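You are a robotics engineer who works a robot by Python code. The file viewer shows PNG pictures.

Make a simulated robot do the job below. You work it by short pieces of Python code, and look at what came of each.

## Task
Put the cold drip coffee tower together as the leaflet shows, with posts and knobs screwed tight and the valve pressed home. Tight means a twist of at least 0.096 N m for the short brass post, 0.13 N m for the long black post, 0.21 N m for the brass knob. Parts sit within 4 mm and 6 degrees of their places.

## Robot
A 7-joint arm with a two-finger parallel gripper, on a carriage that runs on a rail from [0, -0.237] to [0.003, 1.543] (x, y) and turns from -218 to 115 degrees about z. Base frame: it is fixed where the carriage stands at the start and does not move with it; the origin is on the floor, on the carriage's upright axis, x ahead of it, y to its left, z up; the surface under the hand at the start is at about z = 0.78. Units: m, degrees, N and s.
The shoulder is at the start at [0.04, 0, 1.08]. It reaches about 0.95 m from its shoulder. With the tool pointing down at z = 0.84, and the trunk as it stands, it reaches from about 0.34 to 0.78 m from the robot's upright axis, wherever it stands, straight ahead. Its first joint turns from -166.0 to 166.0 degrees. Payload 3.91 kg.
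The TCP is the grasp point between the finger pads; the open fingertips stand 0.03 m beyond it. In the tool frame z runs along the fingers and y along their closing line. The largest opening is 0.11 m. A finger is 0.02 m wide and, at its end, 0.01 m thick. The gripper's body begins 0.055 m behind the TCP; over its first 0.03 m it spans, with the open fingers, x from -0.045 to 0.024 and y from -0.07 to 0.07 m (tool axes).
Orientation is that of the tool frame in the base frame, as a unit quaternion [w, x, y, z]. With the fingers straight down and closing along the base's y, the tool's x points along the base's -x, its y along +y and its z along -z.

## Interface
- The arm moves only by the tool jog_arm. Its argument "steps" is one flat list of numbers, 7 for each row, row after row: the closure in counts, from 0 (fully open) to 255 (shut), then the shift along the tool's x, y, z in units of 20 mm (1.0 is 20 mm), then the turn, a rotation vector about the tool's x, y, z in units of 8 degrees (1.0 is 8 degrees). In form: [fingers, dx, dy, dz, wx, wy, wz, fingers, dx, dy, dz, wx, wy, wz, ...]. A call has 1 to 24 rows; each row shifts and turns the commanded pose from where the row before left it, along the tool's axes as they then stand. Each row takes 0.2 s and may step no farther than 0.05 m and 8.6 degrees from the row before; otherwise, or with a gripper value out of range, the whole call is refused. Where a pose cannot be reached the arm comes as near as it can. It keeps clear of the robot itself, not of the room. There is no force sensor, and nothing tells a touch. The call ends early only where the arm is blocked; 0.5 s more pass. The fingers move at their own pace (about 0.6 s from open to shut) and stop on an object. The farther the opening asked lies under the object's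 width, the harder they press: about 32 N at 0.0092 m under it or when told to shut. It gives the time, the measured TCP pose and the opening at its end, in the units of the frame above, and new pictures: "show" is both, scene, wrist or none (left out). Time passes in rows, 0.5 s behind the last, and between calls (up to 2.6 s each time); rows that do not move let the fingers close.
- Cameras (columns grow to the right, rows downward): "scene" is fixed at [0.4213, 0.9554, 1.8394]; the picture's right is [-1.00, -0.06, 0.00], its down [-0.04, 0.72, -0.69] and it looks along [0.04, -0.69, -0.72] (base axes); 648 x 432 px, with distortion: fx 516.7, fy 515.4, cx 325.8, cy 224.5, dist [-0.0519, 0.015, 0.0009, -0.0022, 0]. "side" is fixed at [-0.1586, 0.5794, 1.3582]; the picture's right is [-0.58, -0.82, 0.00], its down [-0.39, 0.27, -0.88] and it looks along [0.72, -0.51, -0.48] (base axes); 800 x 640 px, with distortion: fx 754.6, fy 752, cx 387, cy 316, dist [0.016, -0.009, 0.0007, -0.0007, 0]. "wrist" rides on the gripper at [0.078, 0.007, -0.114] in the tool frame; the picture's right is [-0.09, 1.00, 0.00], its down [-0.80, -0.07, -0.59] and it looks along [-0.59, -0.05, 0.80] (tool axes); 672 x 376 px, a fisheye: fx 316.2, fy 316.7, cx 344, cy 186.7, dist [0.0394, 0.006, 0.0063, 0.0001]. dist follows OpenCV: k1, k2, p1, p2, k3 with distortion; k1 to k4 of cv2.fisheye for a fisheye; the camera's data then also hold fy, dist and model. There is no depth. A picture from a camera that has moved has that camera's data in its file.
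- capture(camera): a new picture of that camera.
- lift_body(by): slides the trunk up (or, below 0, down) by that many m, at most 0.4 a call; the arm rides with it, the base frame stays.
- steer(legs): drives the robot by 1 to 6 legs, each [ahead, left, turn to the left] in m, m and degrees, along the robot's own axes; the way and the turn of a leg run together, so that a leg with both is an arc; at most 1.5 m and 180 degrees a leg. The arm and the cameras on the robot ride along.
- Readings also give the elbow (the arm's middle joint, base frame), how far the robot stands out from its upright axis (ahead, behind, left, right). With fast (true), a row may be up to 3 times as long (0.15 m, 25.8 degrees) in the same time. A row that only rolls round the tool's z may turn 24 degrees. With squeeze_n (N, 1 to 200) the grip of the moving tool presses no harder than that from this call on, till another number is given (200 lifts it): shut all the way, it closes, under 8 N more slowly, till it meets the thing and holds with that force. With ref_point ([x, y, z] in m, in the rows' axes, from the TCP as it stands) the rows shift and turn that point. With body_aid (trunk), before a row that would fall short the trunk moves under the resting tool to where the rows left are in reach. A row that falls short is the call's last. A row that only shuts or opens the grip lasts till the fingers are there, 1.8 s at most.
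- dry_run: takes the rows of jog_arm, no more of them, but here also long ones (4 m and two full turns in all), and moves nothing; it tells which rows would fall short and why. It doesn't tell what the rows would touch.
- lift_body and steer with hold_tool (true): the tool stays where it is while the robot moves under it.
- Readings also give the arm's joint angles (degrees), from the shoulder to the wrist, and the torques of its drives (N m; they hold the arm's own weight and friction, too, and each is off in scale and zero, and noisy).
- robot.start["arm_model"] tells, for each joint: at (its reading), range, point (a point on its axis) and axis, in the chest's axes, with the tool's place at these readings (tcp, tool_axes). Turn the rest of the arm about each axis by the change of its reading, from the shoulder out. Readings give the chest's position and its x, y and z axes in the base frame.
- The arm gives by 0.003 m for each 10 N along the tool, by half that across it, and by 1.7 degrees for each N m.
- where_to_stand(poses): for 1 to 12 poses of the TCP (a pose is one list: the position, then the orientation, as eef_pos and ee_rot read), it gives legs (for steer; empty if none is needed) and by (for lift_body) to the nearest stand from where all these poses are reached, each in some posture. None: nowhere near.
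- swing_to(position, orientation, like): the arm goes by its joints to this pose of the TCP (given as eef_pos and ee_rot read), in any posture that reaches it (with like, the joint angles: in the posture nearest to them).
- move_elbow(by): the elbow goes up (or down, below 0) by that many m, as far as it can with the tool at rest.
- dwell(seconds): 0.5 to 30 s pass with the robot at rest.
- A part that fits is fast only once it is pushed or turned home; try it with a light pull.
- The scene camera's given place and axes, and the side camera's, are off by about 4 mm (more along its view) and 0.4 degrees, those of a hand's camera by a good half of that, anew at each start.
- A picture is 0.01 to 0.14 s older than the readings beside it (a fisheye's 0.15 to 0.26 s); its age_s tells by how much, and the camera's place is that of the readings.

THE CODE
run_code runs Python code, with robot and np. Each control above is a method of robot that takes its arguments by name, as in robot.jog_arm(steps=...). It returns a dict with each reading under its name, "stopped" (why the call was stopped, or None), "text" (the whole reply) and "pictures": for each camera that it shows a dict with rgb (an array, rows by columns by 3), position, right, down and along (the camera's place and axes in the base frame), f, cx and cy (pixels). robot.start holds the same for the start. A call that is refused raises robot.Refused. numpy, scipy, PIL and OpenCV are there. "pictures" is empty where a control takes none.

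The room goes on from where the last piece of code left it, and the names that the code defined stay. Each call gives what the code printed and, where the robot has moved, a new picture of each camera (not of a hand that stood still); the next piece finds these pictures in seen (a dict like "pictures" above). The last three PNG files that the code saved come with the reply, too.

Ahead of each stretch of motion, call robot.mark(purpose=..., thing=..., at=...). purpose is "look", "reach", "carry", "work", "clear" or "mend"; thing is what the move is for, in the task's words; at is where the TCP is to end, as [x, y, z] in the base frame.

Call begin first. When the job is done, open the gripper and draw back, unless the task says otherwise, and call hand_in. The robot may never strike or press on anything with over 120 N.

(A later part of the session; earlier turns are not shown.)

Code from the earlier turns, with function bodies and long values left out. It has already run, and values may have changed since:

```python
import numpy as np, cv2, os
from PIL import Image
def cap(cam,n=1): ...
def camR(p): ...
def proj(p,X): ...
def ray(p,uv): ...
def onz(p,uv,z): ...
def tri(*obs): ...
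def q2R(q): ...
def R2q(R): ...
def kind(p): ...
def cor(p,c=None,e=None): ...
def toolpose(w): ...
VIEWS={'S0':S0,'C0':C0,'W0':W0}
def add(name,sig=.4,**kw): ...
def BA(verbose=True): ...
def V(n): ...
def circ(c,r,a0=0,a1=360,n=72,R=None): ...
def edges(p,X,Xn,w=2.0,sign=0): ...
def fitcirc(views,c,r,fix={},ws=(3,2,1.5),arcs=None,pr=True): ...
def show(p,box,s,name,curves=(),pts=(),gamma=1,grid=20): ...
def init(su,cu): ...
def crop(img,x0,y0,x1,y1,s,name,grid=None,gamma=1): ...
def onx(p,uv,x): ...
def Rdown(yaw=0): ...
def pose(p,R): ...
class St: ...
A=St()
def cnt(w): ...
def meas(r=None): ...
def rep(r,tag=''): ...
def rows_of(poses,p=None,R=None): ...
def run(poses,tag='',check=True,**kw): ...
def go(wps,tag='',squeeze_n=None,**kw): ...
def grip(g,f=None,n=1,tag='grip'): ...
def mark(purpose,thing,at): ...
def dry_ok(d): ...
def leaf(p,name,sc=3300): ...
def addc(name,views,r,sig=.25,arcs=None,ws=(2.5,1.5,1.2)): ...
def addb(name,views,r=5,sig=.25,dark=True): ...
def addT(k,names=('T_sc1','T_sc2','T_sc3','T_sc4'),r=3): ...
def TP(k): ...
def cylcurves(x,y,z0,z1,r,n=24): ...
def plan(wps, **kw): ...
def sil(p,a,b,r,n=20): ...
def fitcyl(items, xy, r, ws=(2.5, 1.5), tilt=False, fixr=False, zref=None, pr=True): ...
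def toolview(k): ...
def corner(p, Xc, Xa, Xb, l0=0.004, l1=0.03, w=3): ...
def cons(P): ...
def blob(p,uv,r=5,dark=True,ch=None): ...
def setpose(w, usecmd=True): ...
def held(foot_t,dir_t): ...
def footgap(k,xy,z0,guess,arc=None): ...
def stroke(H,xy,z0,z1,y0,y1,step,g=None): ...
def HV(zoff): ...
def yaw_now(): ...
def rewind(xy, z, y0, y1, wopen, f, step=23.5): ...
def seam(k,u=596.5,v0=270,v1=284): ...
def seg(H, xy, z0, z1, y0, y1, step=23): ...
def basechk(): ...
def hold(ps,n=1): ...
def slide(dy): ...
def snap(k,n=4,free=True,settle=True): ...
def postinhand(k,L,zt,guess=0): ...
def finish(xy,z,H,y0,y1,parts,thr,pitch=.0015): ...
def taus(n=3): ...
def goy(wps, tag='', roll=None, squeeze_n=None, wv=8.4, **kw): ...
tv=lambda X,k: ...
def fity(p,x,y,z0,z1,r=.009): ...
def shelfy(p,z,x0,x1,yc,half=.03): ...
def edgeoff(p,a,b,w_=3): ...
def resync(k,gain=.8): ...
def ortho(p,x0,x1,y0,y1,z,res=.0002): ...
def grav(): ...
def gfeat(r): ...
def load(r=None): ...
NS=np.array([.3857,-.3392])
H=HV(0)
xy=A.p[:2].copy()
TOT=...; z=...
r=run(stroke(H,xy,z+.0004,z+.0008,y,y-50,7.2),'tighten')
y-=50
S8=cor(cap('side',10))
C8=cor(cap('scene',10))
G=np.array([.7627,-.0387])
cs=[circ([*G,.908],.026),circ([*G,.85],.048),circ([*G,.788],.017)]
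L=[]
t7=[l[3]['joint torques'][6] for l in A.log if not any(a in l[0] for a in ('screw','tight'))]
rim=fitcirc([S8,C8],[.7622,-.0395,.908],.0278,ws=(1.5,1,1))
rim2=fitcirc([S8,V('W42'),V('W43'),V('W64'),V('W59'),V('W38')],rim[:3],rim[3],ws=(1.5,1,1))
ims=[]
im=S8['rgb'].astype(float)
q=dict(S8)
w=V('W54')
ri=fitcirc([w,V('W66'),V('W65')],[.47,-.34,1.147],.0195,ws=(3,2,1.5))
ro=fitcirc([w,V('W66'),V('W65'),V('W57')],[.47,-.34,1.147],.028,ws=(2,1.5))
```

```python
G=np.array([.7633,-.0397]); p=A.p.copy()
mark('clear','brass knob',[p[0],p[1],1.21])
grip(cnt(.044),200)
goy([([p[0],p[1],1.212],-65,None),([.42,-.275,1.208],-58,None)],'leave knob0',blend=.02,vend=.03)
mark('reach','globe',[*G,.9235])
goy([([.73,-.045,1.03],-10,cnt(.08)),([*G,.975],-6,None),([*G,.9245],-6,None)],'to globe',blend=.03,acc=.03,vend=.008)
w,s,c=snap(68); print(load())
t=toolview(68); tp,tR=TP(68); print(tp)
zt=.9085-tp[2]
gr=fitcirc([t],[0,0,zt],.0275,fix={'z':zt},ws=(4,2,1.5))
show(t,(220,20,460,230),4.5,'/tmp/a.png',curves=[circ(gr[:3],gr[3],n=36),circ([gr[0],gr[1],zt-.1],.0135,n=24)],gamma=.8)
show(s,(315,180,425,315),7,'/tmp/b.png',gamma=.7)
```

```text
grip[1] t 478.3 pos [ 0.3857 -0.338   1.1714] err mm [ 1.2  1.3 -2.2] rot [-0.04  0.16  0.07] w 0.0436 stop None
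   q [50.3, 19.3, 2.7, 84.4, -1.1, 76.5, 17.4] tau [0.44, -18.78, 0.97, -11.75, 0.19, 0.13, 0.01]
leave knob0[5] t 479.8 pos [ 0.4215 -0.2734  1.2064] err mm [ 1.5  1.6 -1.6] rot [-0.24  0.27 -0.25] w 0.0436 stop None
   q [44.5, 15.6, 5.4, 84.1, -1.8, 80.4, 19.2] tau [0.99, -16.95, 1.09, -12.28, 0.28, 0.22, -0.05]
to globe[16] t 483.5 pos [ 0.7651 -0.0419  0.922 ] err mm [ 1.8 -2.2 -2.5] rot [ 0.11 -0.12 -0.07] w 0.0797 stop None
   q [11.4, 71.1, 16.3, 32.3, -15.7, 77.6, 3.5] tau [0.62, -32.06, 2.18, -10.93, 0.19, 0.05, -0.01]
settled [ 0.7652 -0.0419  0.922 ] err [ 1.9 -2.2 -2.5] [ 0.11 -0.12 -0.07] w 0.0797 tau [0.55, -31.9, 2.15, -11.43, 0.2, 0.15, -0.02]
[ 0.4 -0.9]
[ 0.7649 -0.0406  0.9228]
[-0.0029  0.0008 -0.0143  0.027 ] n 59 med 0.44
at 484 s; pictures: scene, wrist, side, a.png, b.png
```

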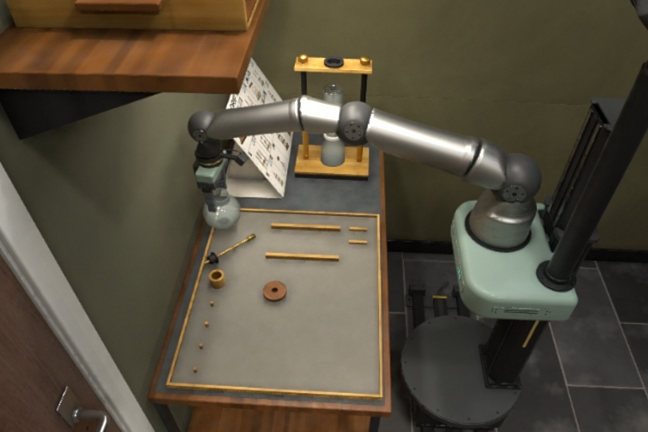

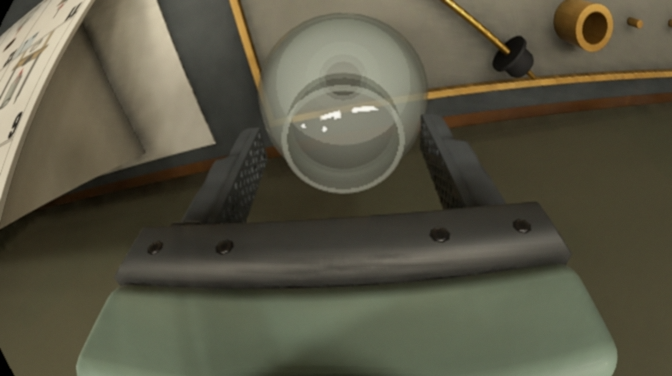

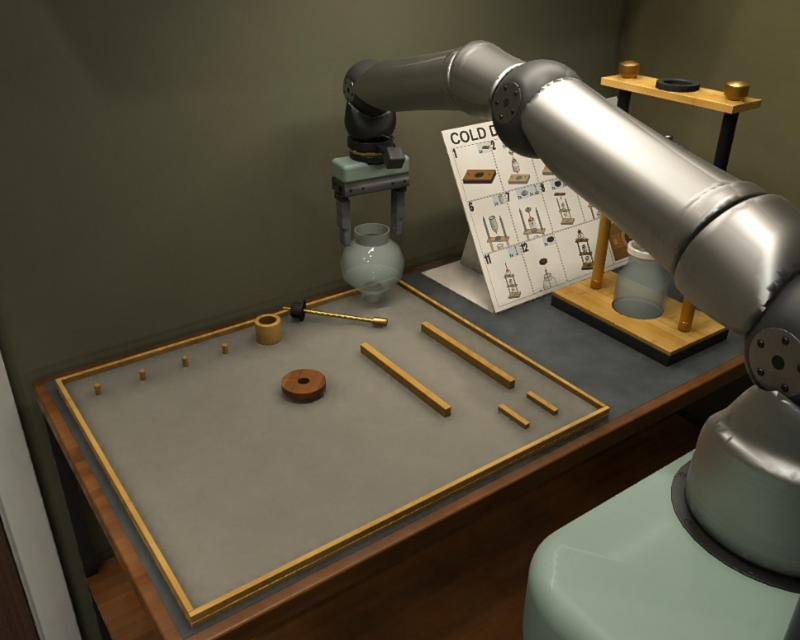

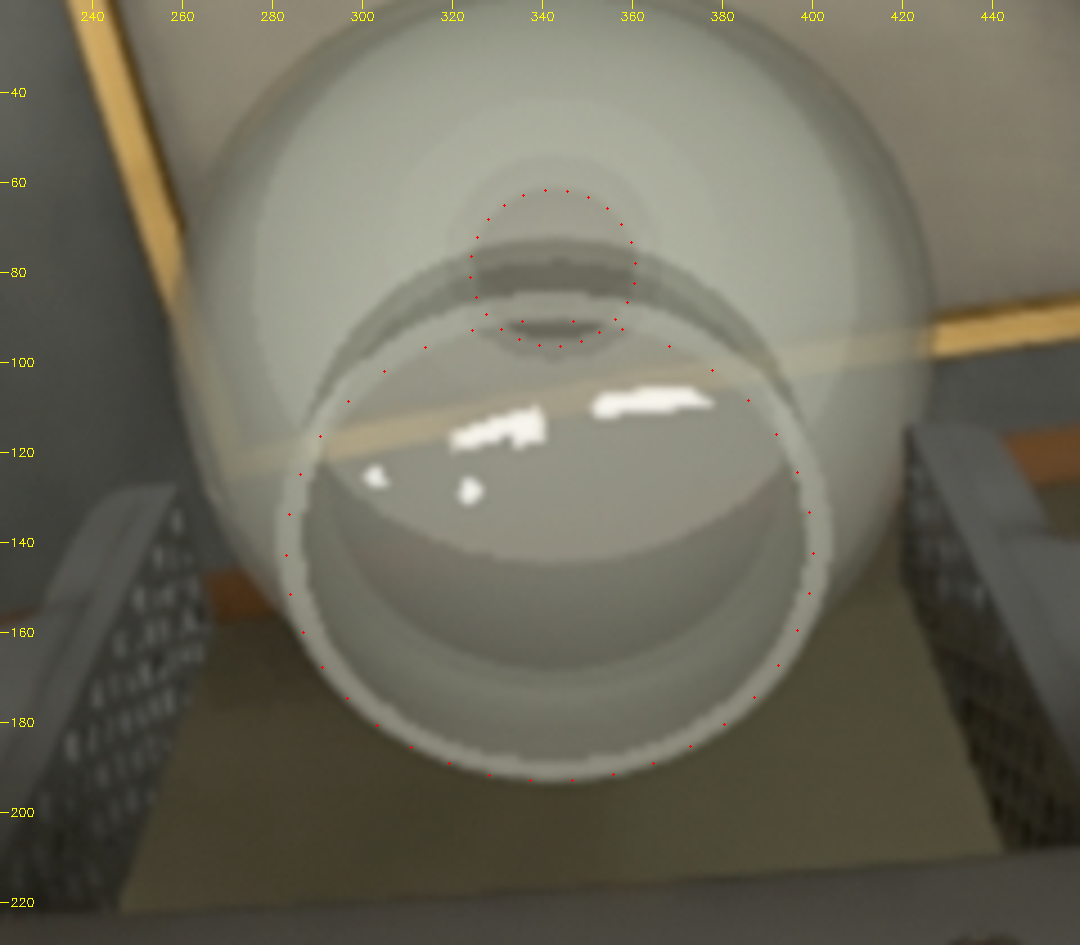

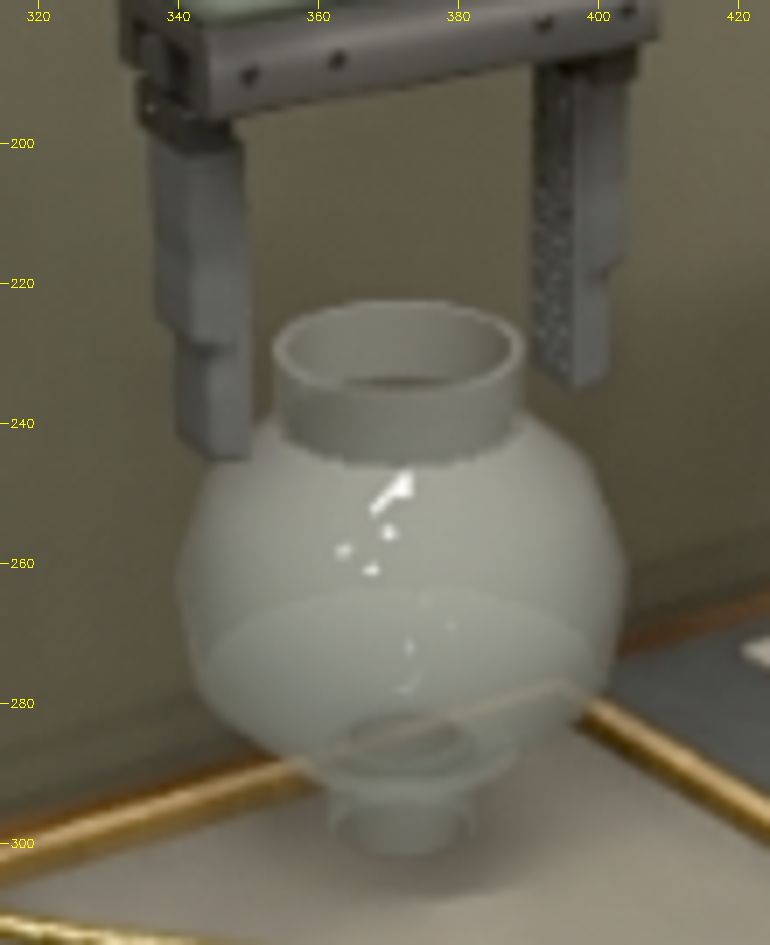

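```python
gr=fitcirc([t],[-.003,.001,zt],.0283,fix={'z':zt},ws=(1.5,1,1))
P=onz(t,[(281,141),(404.3,138),(342.5,85),(343.5,193)],zt); print(P, (P[0,1]+P[1,1])/2,(P[2,0]+P[3,0])/2)
dx=(P[2,0]+P[3,0])/2; dy=(P[0,1]+P[1,1])/2
p=A.p+Rdown(-6)@np.array([-dx,dy,0])
run([(p,A.R,A.g),(p,A.R,A.g),(p,A.R,255)],'grip globe',squeeze_n=20)
w,s,c=snap(69); print(load())
t=toolview(69); print(TP(69)[0])
gr=fitcirc([t],[0,0,zt],.0283,fix={'z':zt},ws=(1.5,1,1))
show(t,(220,0,460,210),4.5,'/tmp/a.png',curves=[circ(gr[:3],gr[3],n=36),circ([0,0,zt-.1],.0135,n=24)],gamma=.8)
```

```text
[-0.0042  0.0013 -0.0143  0.0282] n 72 med 0.13
[[-0.0086 -0.0266 -0.0143]
 [-0.0051  0.0296 -0.0143]
 [-0.0322  0.0039 -0.0143]
 [ 0.024  -0.0008 -0.0143]] 0.0015072844966550134 -0.004105837871364034
grip globe[3] t 485.8 pos [ 0.76   -0.0383  0.9217] err mm [ 0.6 -0.5 -2.8] rot [ 0.11 -0.12 -0.07] w 0.0548 stop None
   q [11.9, 69.2, 16.3, 36.3, -15.7, 75.6, 4.2] tau [0.58, -31.31, 2.26, -11.68, 0.21, 0.2, -0.05]
settled [ 0.76   -0.0383  0.9217] err [ 0.6 -0.5 -2.8] [ 0.11 -0.12 -0.07] w 0.0547 tau [0.44, -31.5, 2.27, -11.36, 0.18, 0.12, -0.03]
[ 0.7 -1. ]
[ 0.7604 -0.038   0.9227]
[ 0.0005 -0.0002 -0.0143  0.0282] n 71 med 0.16
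at 486 s; pictures: scene, wrist, side, a.png
```

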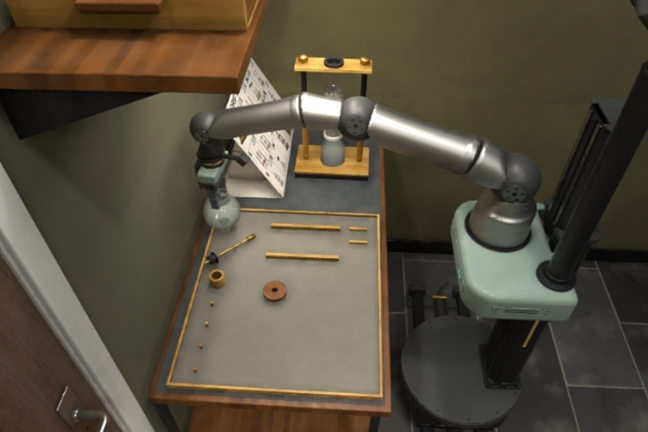

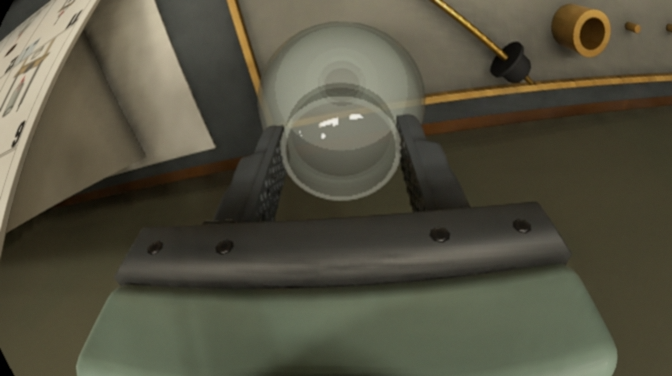

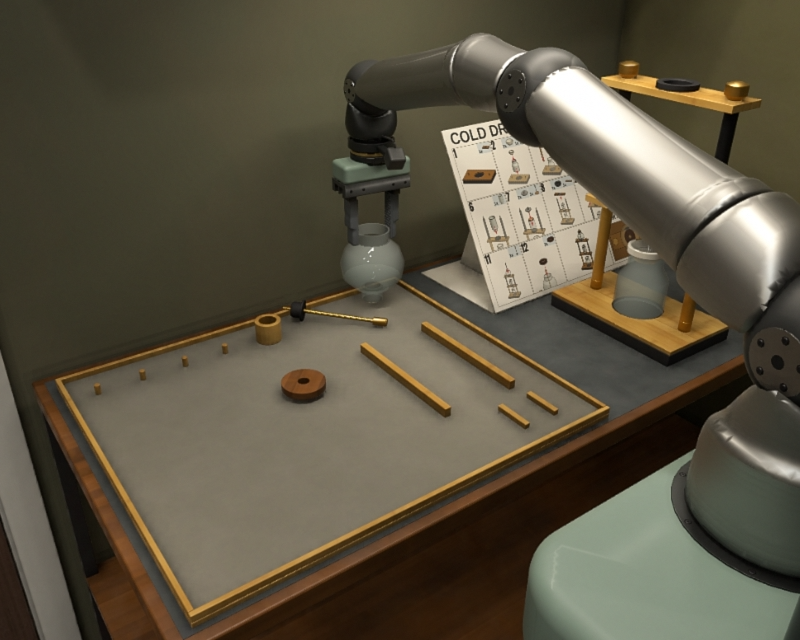

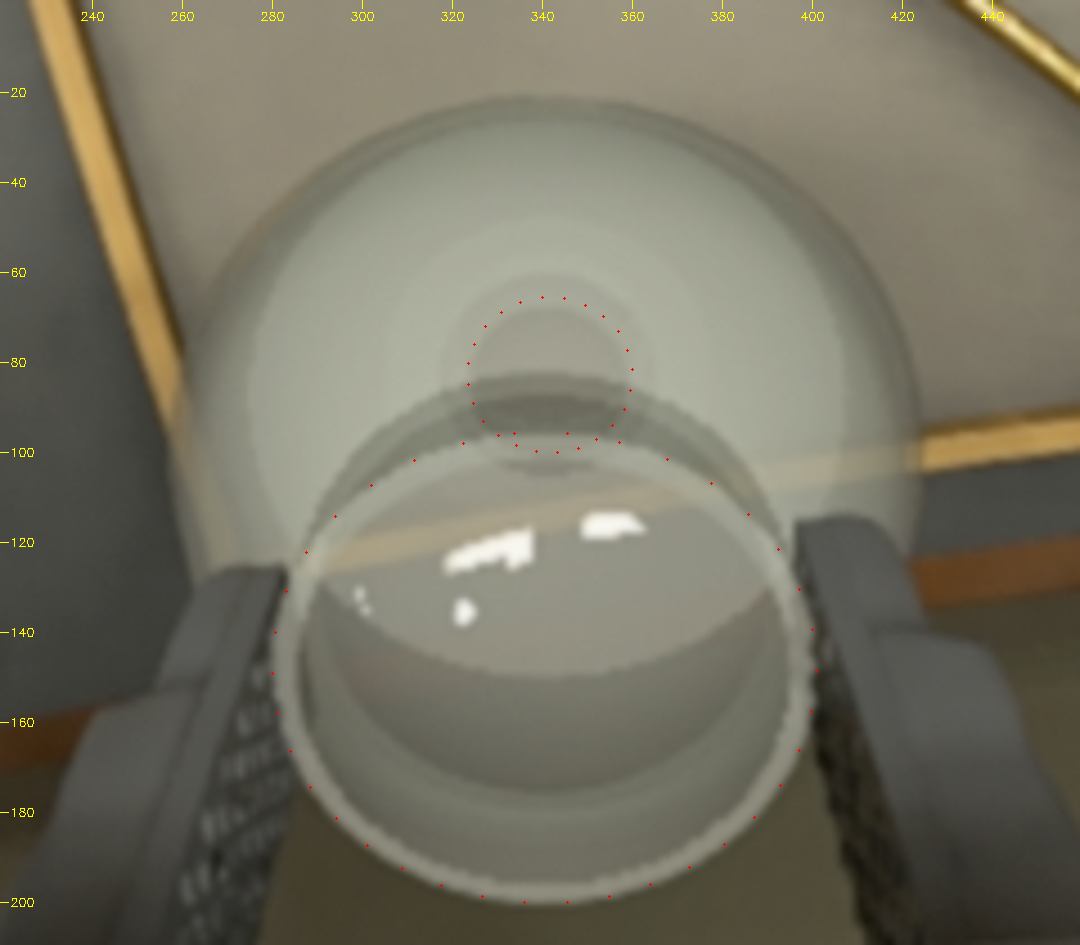

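```python
A.p[2]-=.002; p=A.p.copy(); RC=np.array([.4705,-.3399])
mark('carry','globe',[*RC,1.264])
goy([([p[0],p[1],.97],-6,None),([.56,-.11,1.15],-22,None),([.463,-.22,1.303],-36,None),([*RC,1.306],-45,None),([*RC,1.290],-45,None)],'carry globe',v=.04,acc=.012,blend=.035,vend=.007)
w,s,c=snap(70); print(load())
t=toolview(70); tp,tR=TP(70); print(tp)
gr=fitcirc([t],[0,0,zt],.0283,fix={'z':zt},ws=(1.5,1,1))
B=tv([.0005,0,-.1352],70); print(B)
show(w,(220,0,460,210),4.5,'/tmp/a.png',curves=[circ(B,.0172,n=24),circ([*RC,1.147],.0279,n=36)],gamma=.8)
show(s,(630,0,740,110),9,'/tmp/b.png',gamma=.7,curves=[circ(B,.0172,n=24),circ([*RC,1.147],.0279,n=36)])
show(c,(295,0,375,80),12,'/tmp/c.png',gamma=.8,curves=[circ(B,.0172,n=24),circ([*RC,1.147],.0279,n=36)])
```

```text
carry globe[22] t 491.1 pos [ 0.471  -0.3404  1.2906] err mm [ 0.5 -0.5  0.6] rot [-0.36  0.03 -0.28] w 0.0547 stop None
   q [46.0, 33.0, 9.0, 44.1, -5.3, 102.9, 5.7] tau [0.01, -23.8, 1.41, -12.44, 0.27, 0.22, -0.02]
settled [ 0.4711 -0.34    1.2907] err [ 0.6 -0.1  0.7] [-0.36  0.03 -0.18] w 0.0547 tau [0.48, -24.4, 1.31, -11.87, 0.18, 0.11, -0.03]
[-0.2 -2.1]
[ 0.4715 -0.3399  1.2908]
[ 0.0005 -0.0002 -0.0143  0.0281] n 68 med 0.19
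[ 0.4719 -0.3407  1.1556]
at 492 s; pictures: scene, wrist, side, a.png, b.png, c.png
```

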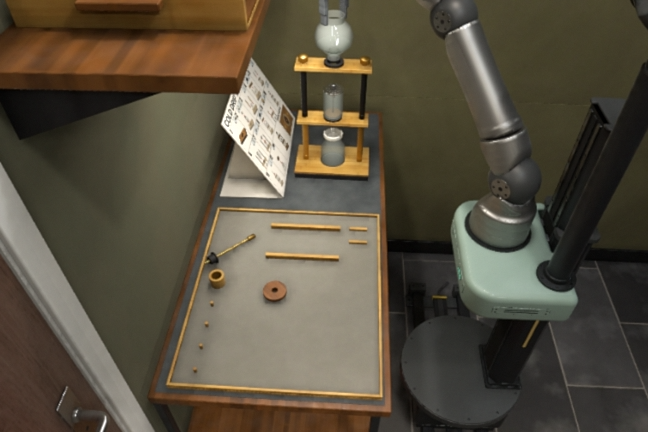

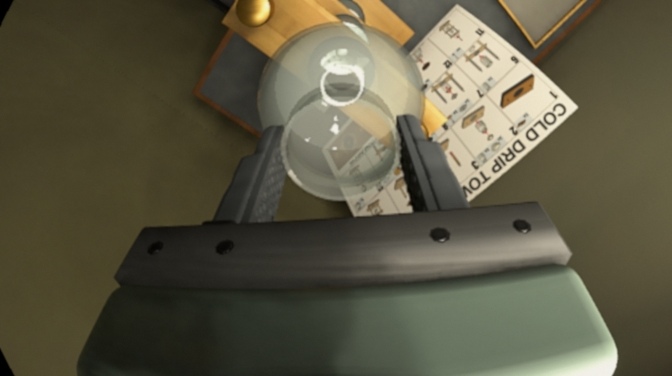

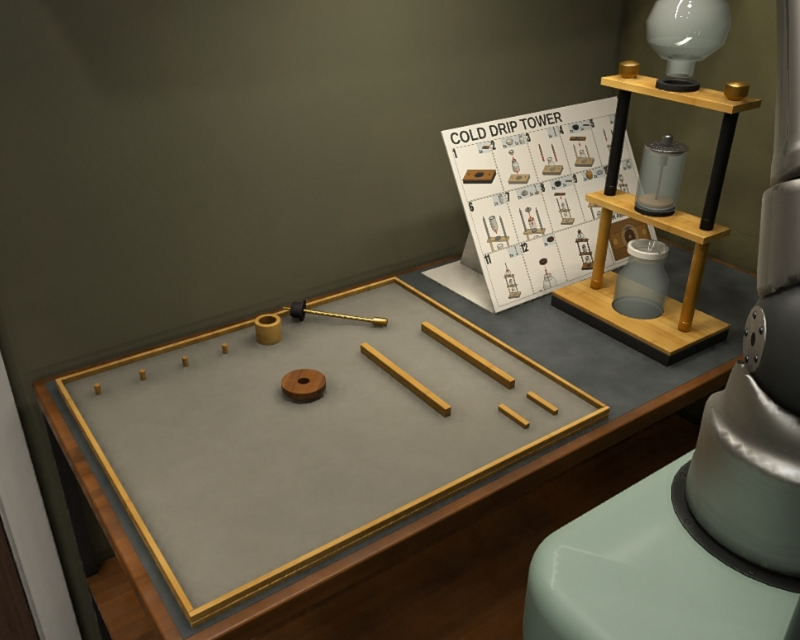

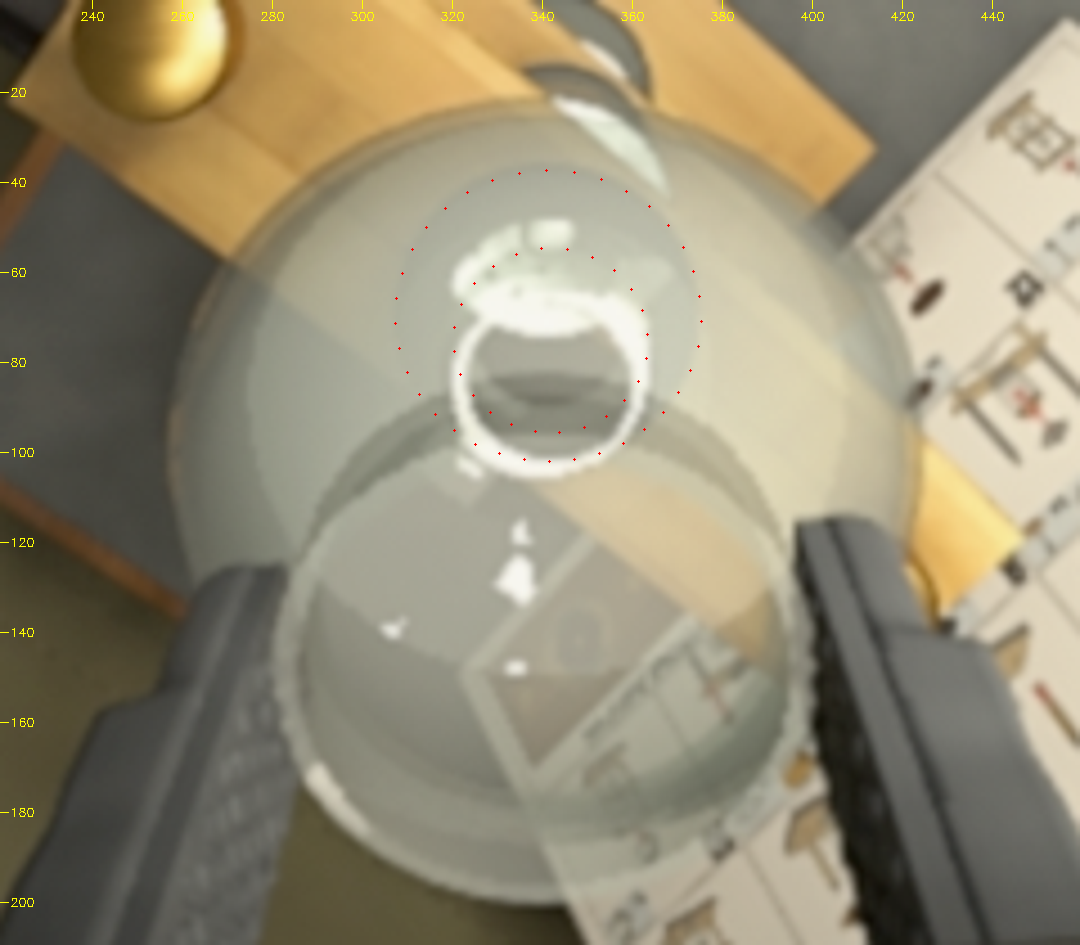

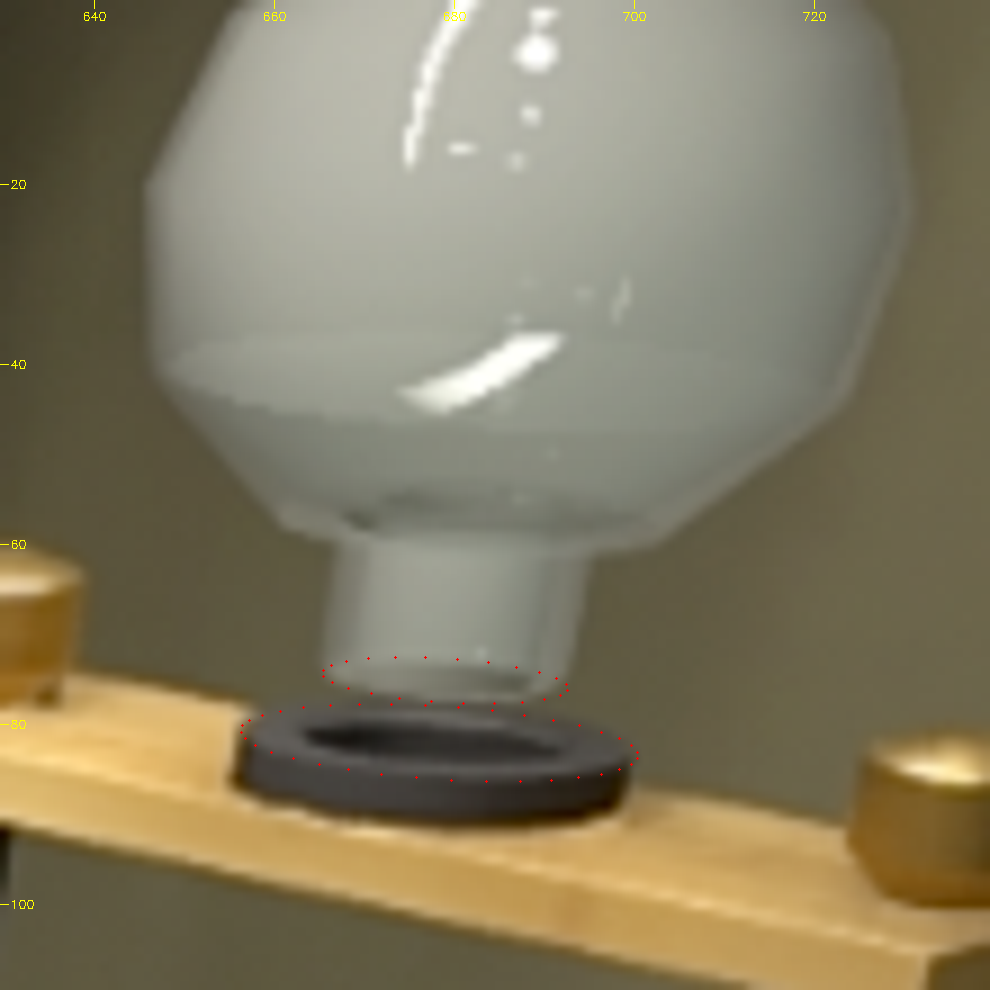

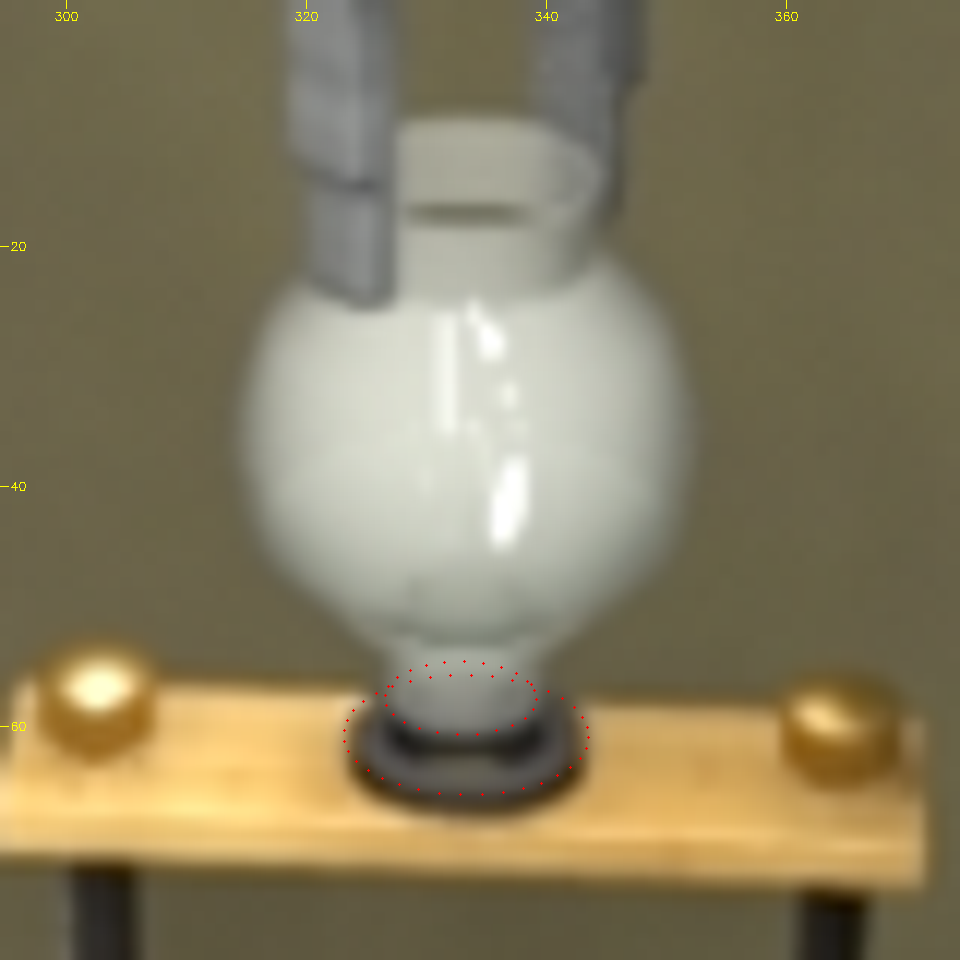

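```python
w=V('W70'); s=V('S70'); c=V('C70')
print('side spout',fity(s,*B[:2],1.159,1.171,.0175),'ring',fity(s,*RC,1.141,1.146,.0279))
print('scene spout',fity(c,*B[:2],1.160,1.168,.0175),'ring',fity(c,*RC,1.143,1.146,.0279))
rw=fitcirc([w],[*RC,1.147],.0279,fix={'z':1.147,'r':.0279},arcs=[(40,230)],ws=(2.5,1.5))
for k in (69,70):
    t=toolview(k); print(k,end=' '); fitcirc([t],[0,0,-.068],.05,fix={'r':.0505,'z':-.07},arcs=[(110,250)],ws=(4,2,1.5))
t=toolview(70); b_=fitcirc([t],[0,0,-.111],.0155,fix={'z':-.111},arcs=[(-110,110)],ws=(2,1.5)); print(tv(b_[:3],70))
print('near knob',fitcirc([w],[*NS,1.157],.0133,fix={'z':1.157,'r':.0133},arcs=[(-130,20)],ws=(2,1.5),pr=False))
print(edgeoff(w,[.40,-.3394+.03,1.139],[.425,-.3397+.03,1.139]),edgeoff(w,[.37,-.339-.03,1.139],[.41,-.3395-.03,1.139]))
q=dict(w); q['rgb']=np.clip((w['rgb'].astype(float)-130)*4,0,255).astype(np.uint8)
show(q,(285,20,400,115),9,'/tmp/a.png',curves=[circ(rw[:3],.0279,n=36)])
```

```text
side spout (array([-0.27, -0.05]), array([-0.49, -0.09])) ring (array([-0.28, -0.05]), array([-0.44, -0.09]))
scene spout (array([0.81, 0.  ]), array([-0.08, -0.  ])) ring (array([ 0.26, -0.  ]), array([-0.08, -0.  ]))
[ 0.4692 -0.3392  1.147   0.0279] n 55 med 0.13
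69 [-0.0015  0.0001 -0.07    0.0505] n 64 med 0.35
70 [-0.0015 -0.0001 -0.07    0.0505] n 60 med 0.45
[ 0.0008 -0.0004 -0.111   0.0157] n 69 med 0.26
[ 0.4718 -0.3411  1.1798]
near knob [ 0.3844 -0.3402  1.157   0.0133]
[ 0.   -0.26] [0.01 0.39]
at 492 s; pictures: a.png
```

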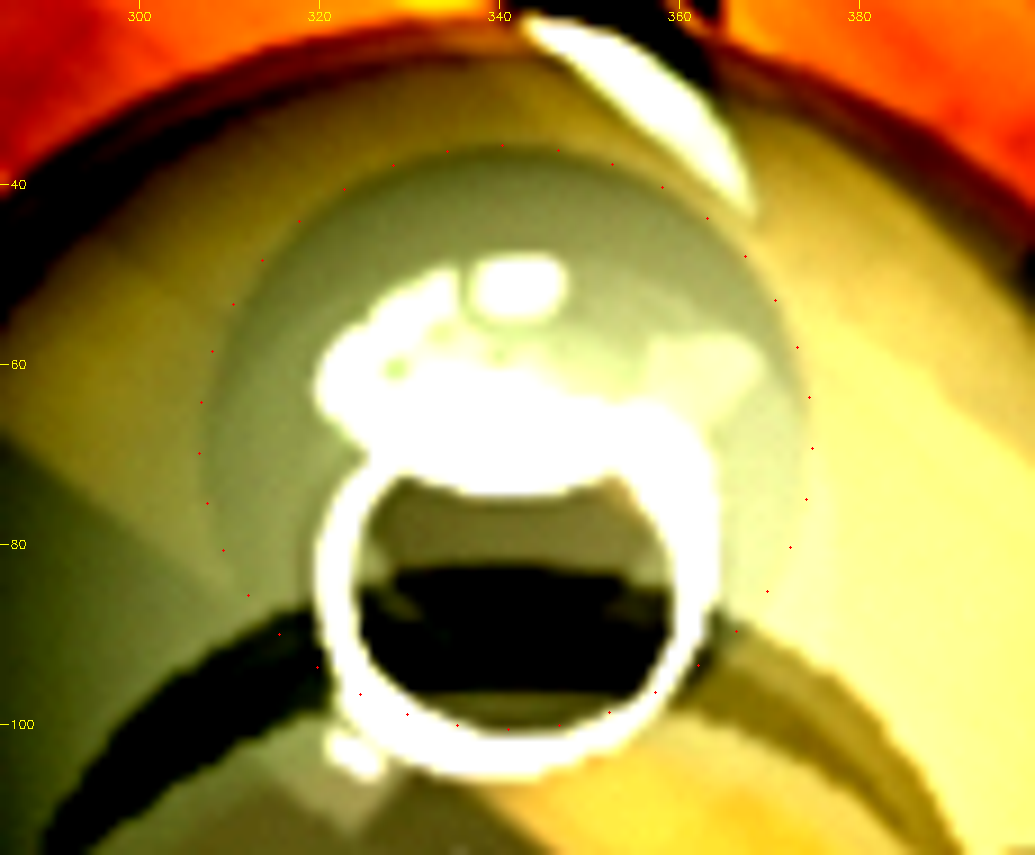

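```python
p=A.p+[-.0011,.0003,0]; l0=load()
goy([([p[0],p[1],1.285],-45,None),([p[0],p[1],1.272],-45,None)],'globe in',v=.005,acc=.003,vend=.004,blend=.001)
l1=load(); print(l0,l1)
if (l1-l0).mean()<6:
    goy([([p[0],p[1],1.2615],-45,None)],'globe seat',v=.005,acc=.004,vend=.002)
w,s,c=snap(71); print(load(),TP(71)[0])
gr=fitcirc([toolview(71)],[0,0,zt],.0283,fix={'z':zt},ws=(1.5,1,1))
show(s,(630,0,740,110),9,'/tmp/b.png',gamma=.7)
```

```text
globe in[5] t 493.0 pos [ 0.4698 -0.3386  1.2729] err mm [0.4 1.  0.9] rot [-0.36  0.03 -0.18] w 0.0547 stop None
   q [46.4, 31.2, 8.9, 50.0, -4.9, 98.7, 5.7] tau [0.72, -23.26, 1.4, -12.61, 0.19, 0.21, -0.03]
[-0.2 -2.1] [ 0.6 -3.2]
globe seat[4] t 493.9 pos [ 0.4703 -0.3393  1.2632] err mm [0.9 0.3 1.7] rot [-0.36  0.03 -0.18] w 0.0547 stop None
   q [46.6, 30.6, 8.8, 52.9, -4.7, 96.6, 5.7] tau [0.53, -23.2, 1.35, -12.32, 0.18, 0.1, -0.02]
settled [ 0.4704 -0.3393  1.2632] err [1.  0.3 1.7] [-0.36  0.03 -0.18] w 0.0547 tau [0.56, -23.59, 1.46, -12.46, 0.19, 0.12, -0.02]
[-0.4 -2.1] [ 0.47   -0.3389  1.2624]
[ 0.0005 -0.0002 -0.0143  0.0281] n 63 med 0.18
at 494 s; pictures: scene, wrist, side, b.png
```

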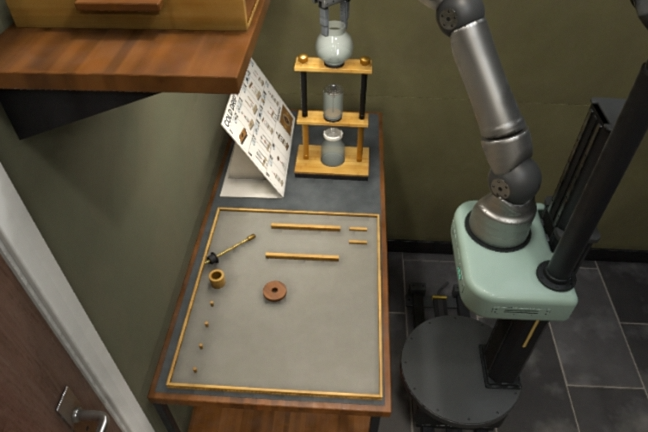

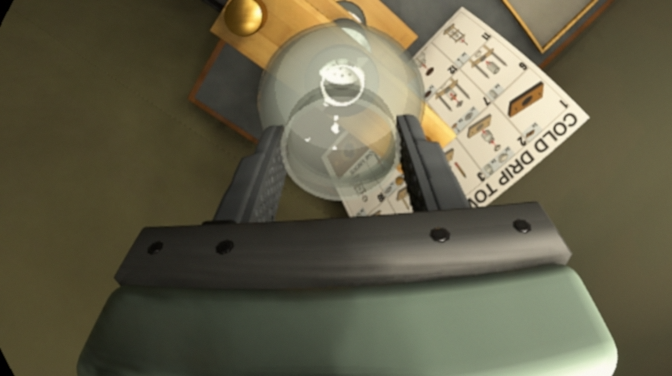

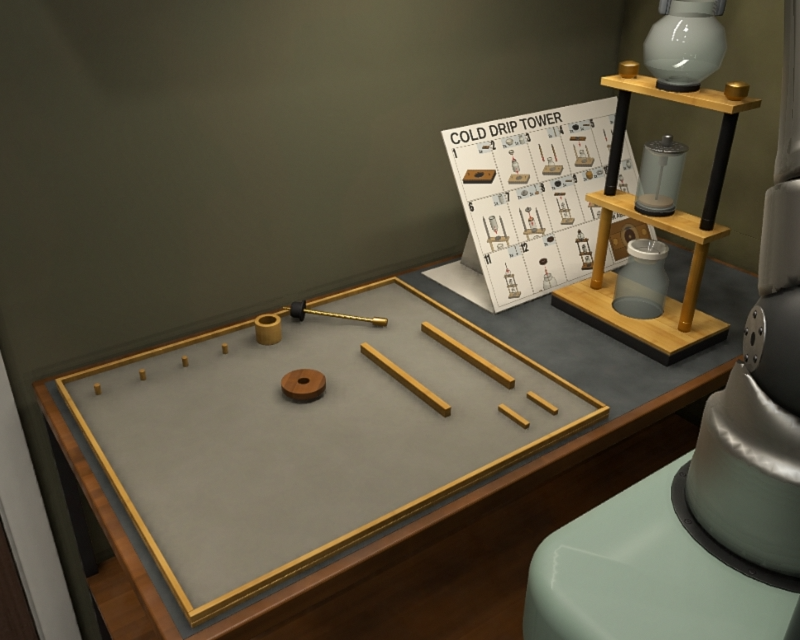

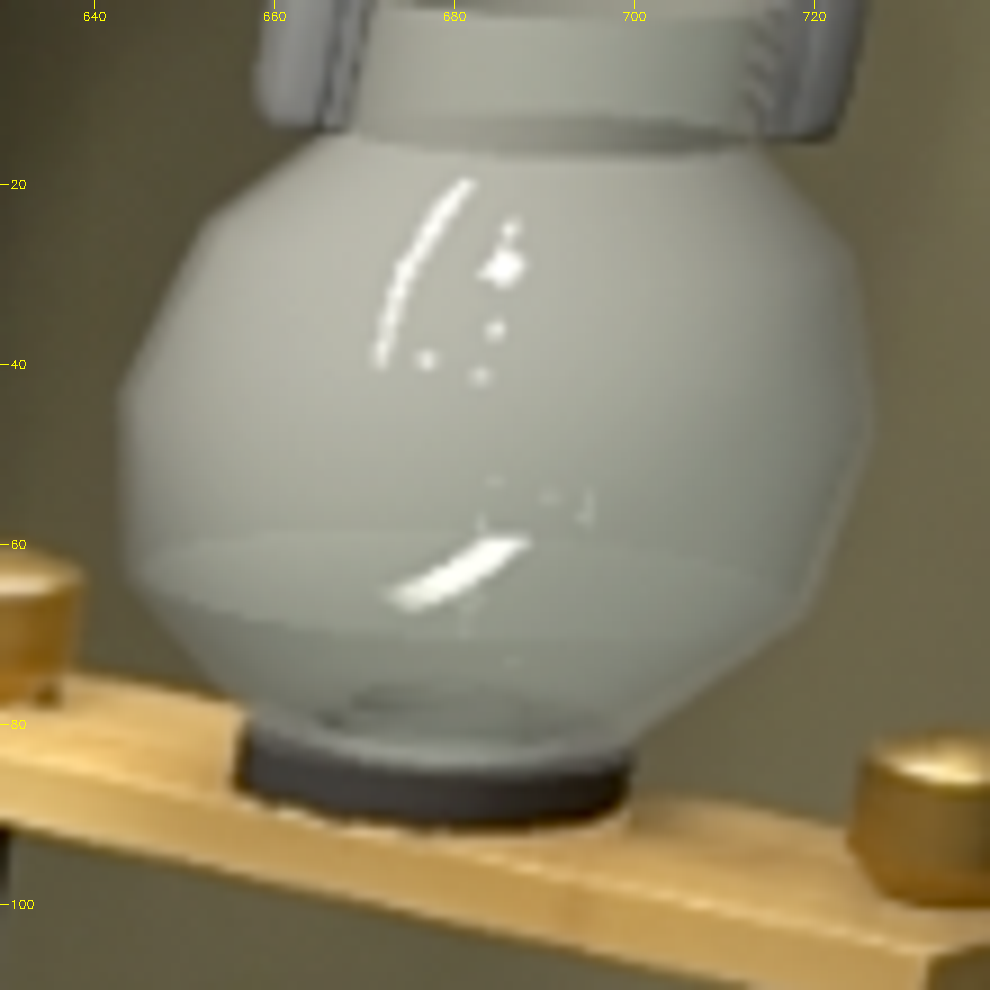

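```python
goy([(A.p+[0,0,-.002],-45,None)],'globe seat',v=.003,acc=.003); print(load())
w,s,c=snap(72,settle=False); print(TP(72)[0])
S8=cor(cap('side',10)); C8=cor(cap('scene',10))
show(S8,(275,290,395,335),10,'/tmp/a.png',gamma=.7)
ims=[show(V('W69'),(420,0,560,100),5,None,gamma=.7),show(V('W68'),(420,0,560,100),5,None,gamma=.7)]
Image.fromarray(np.hstack(ims)).save('/tmp/b.png')
ims=[show(V('W51'),(320,150,460,220),8,None,gamma=.6),show(C8,(198,225,268,270),16,None,gamma=.8)]
Image.fromarray(np.vstack(ims)).save('/tmp/c.png')
```

```text
globe seat[2] t 495.2 pos [ 0.4681 -0.3379  1.2603] err mm [-1.3  1.7  0.8] rot [-0.36  0.03 -0.18] w 0.0547 stop None
   q [46.7, 30.4, 8.8, 53.4, -4.7, 96.2, 5.7] tau [-0.17, -22.31, 1.52, -12.03, 0.17, -0.01, 0.04]
[ 1.8 -1.2]
[ 0.4689 -0.3384  1.26  ]
at 495 s; pictures: scene, wrist, side, a.png, b.png, c.png
```

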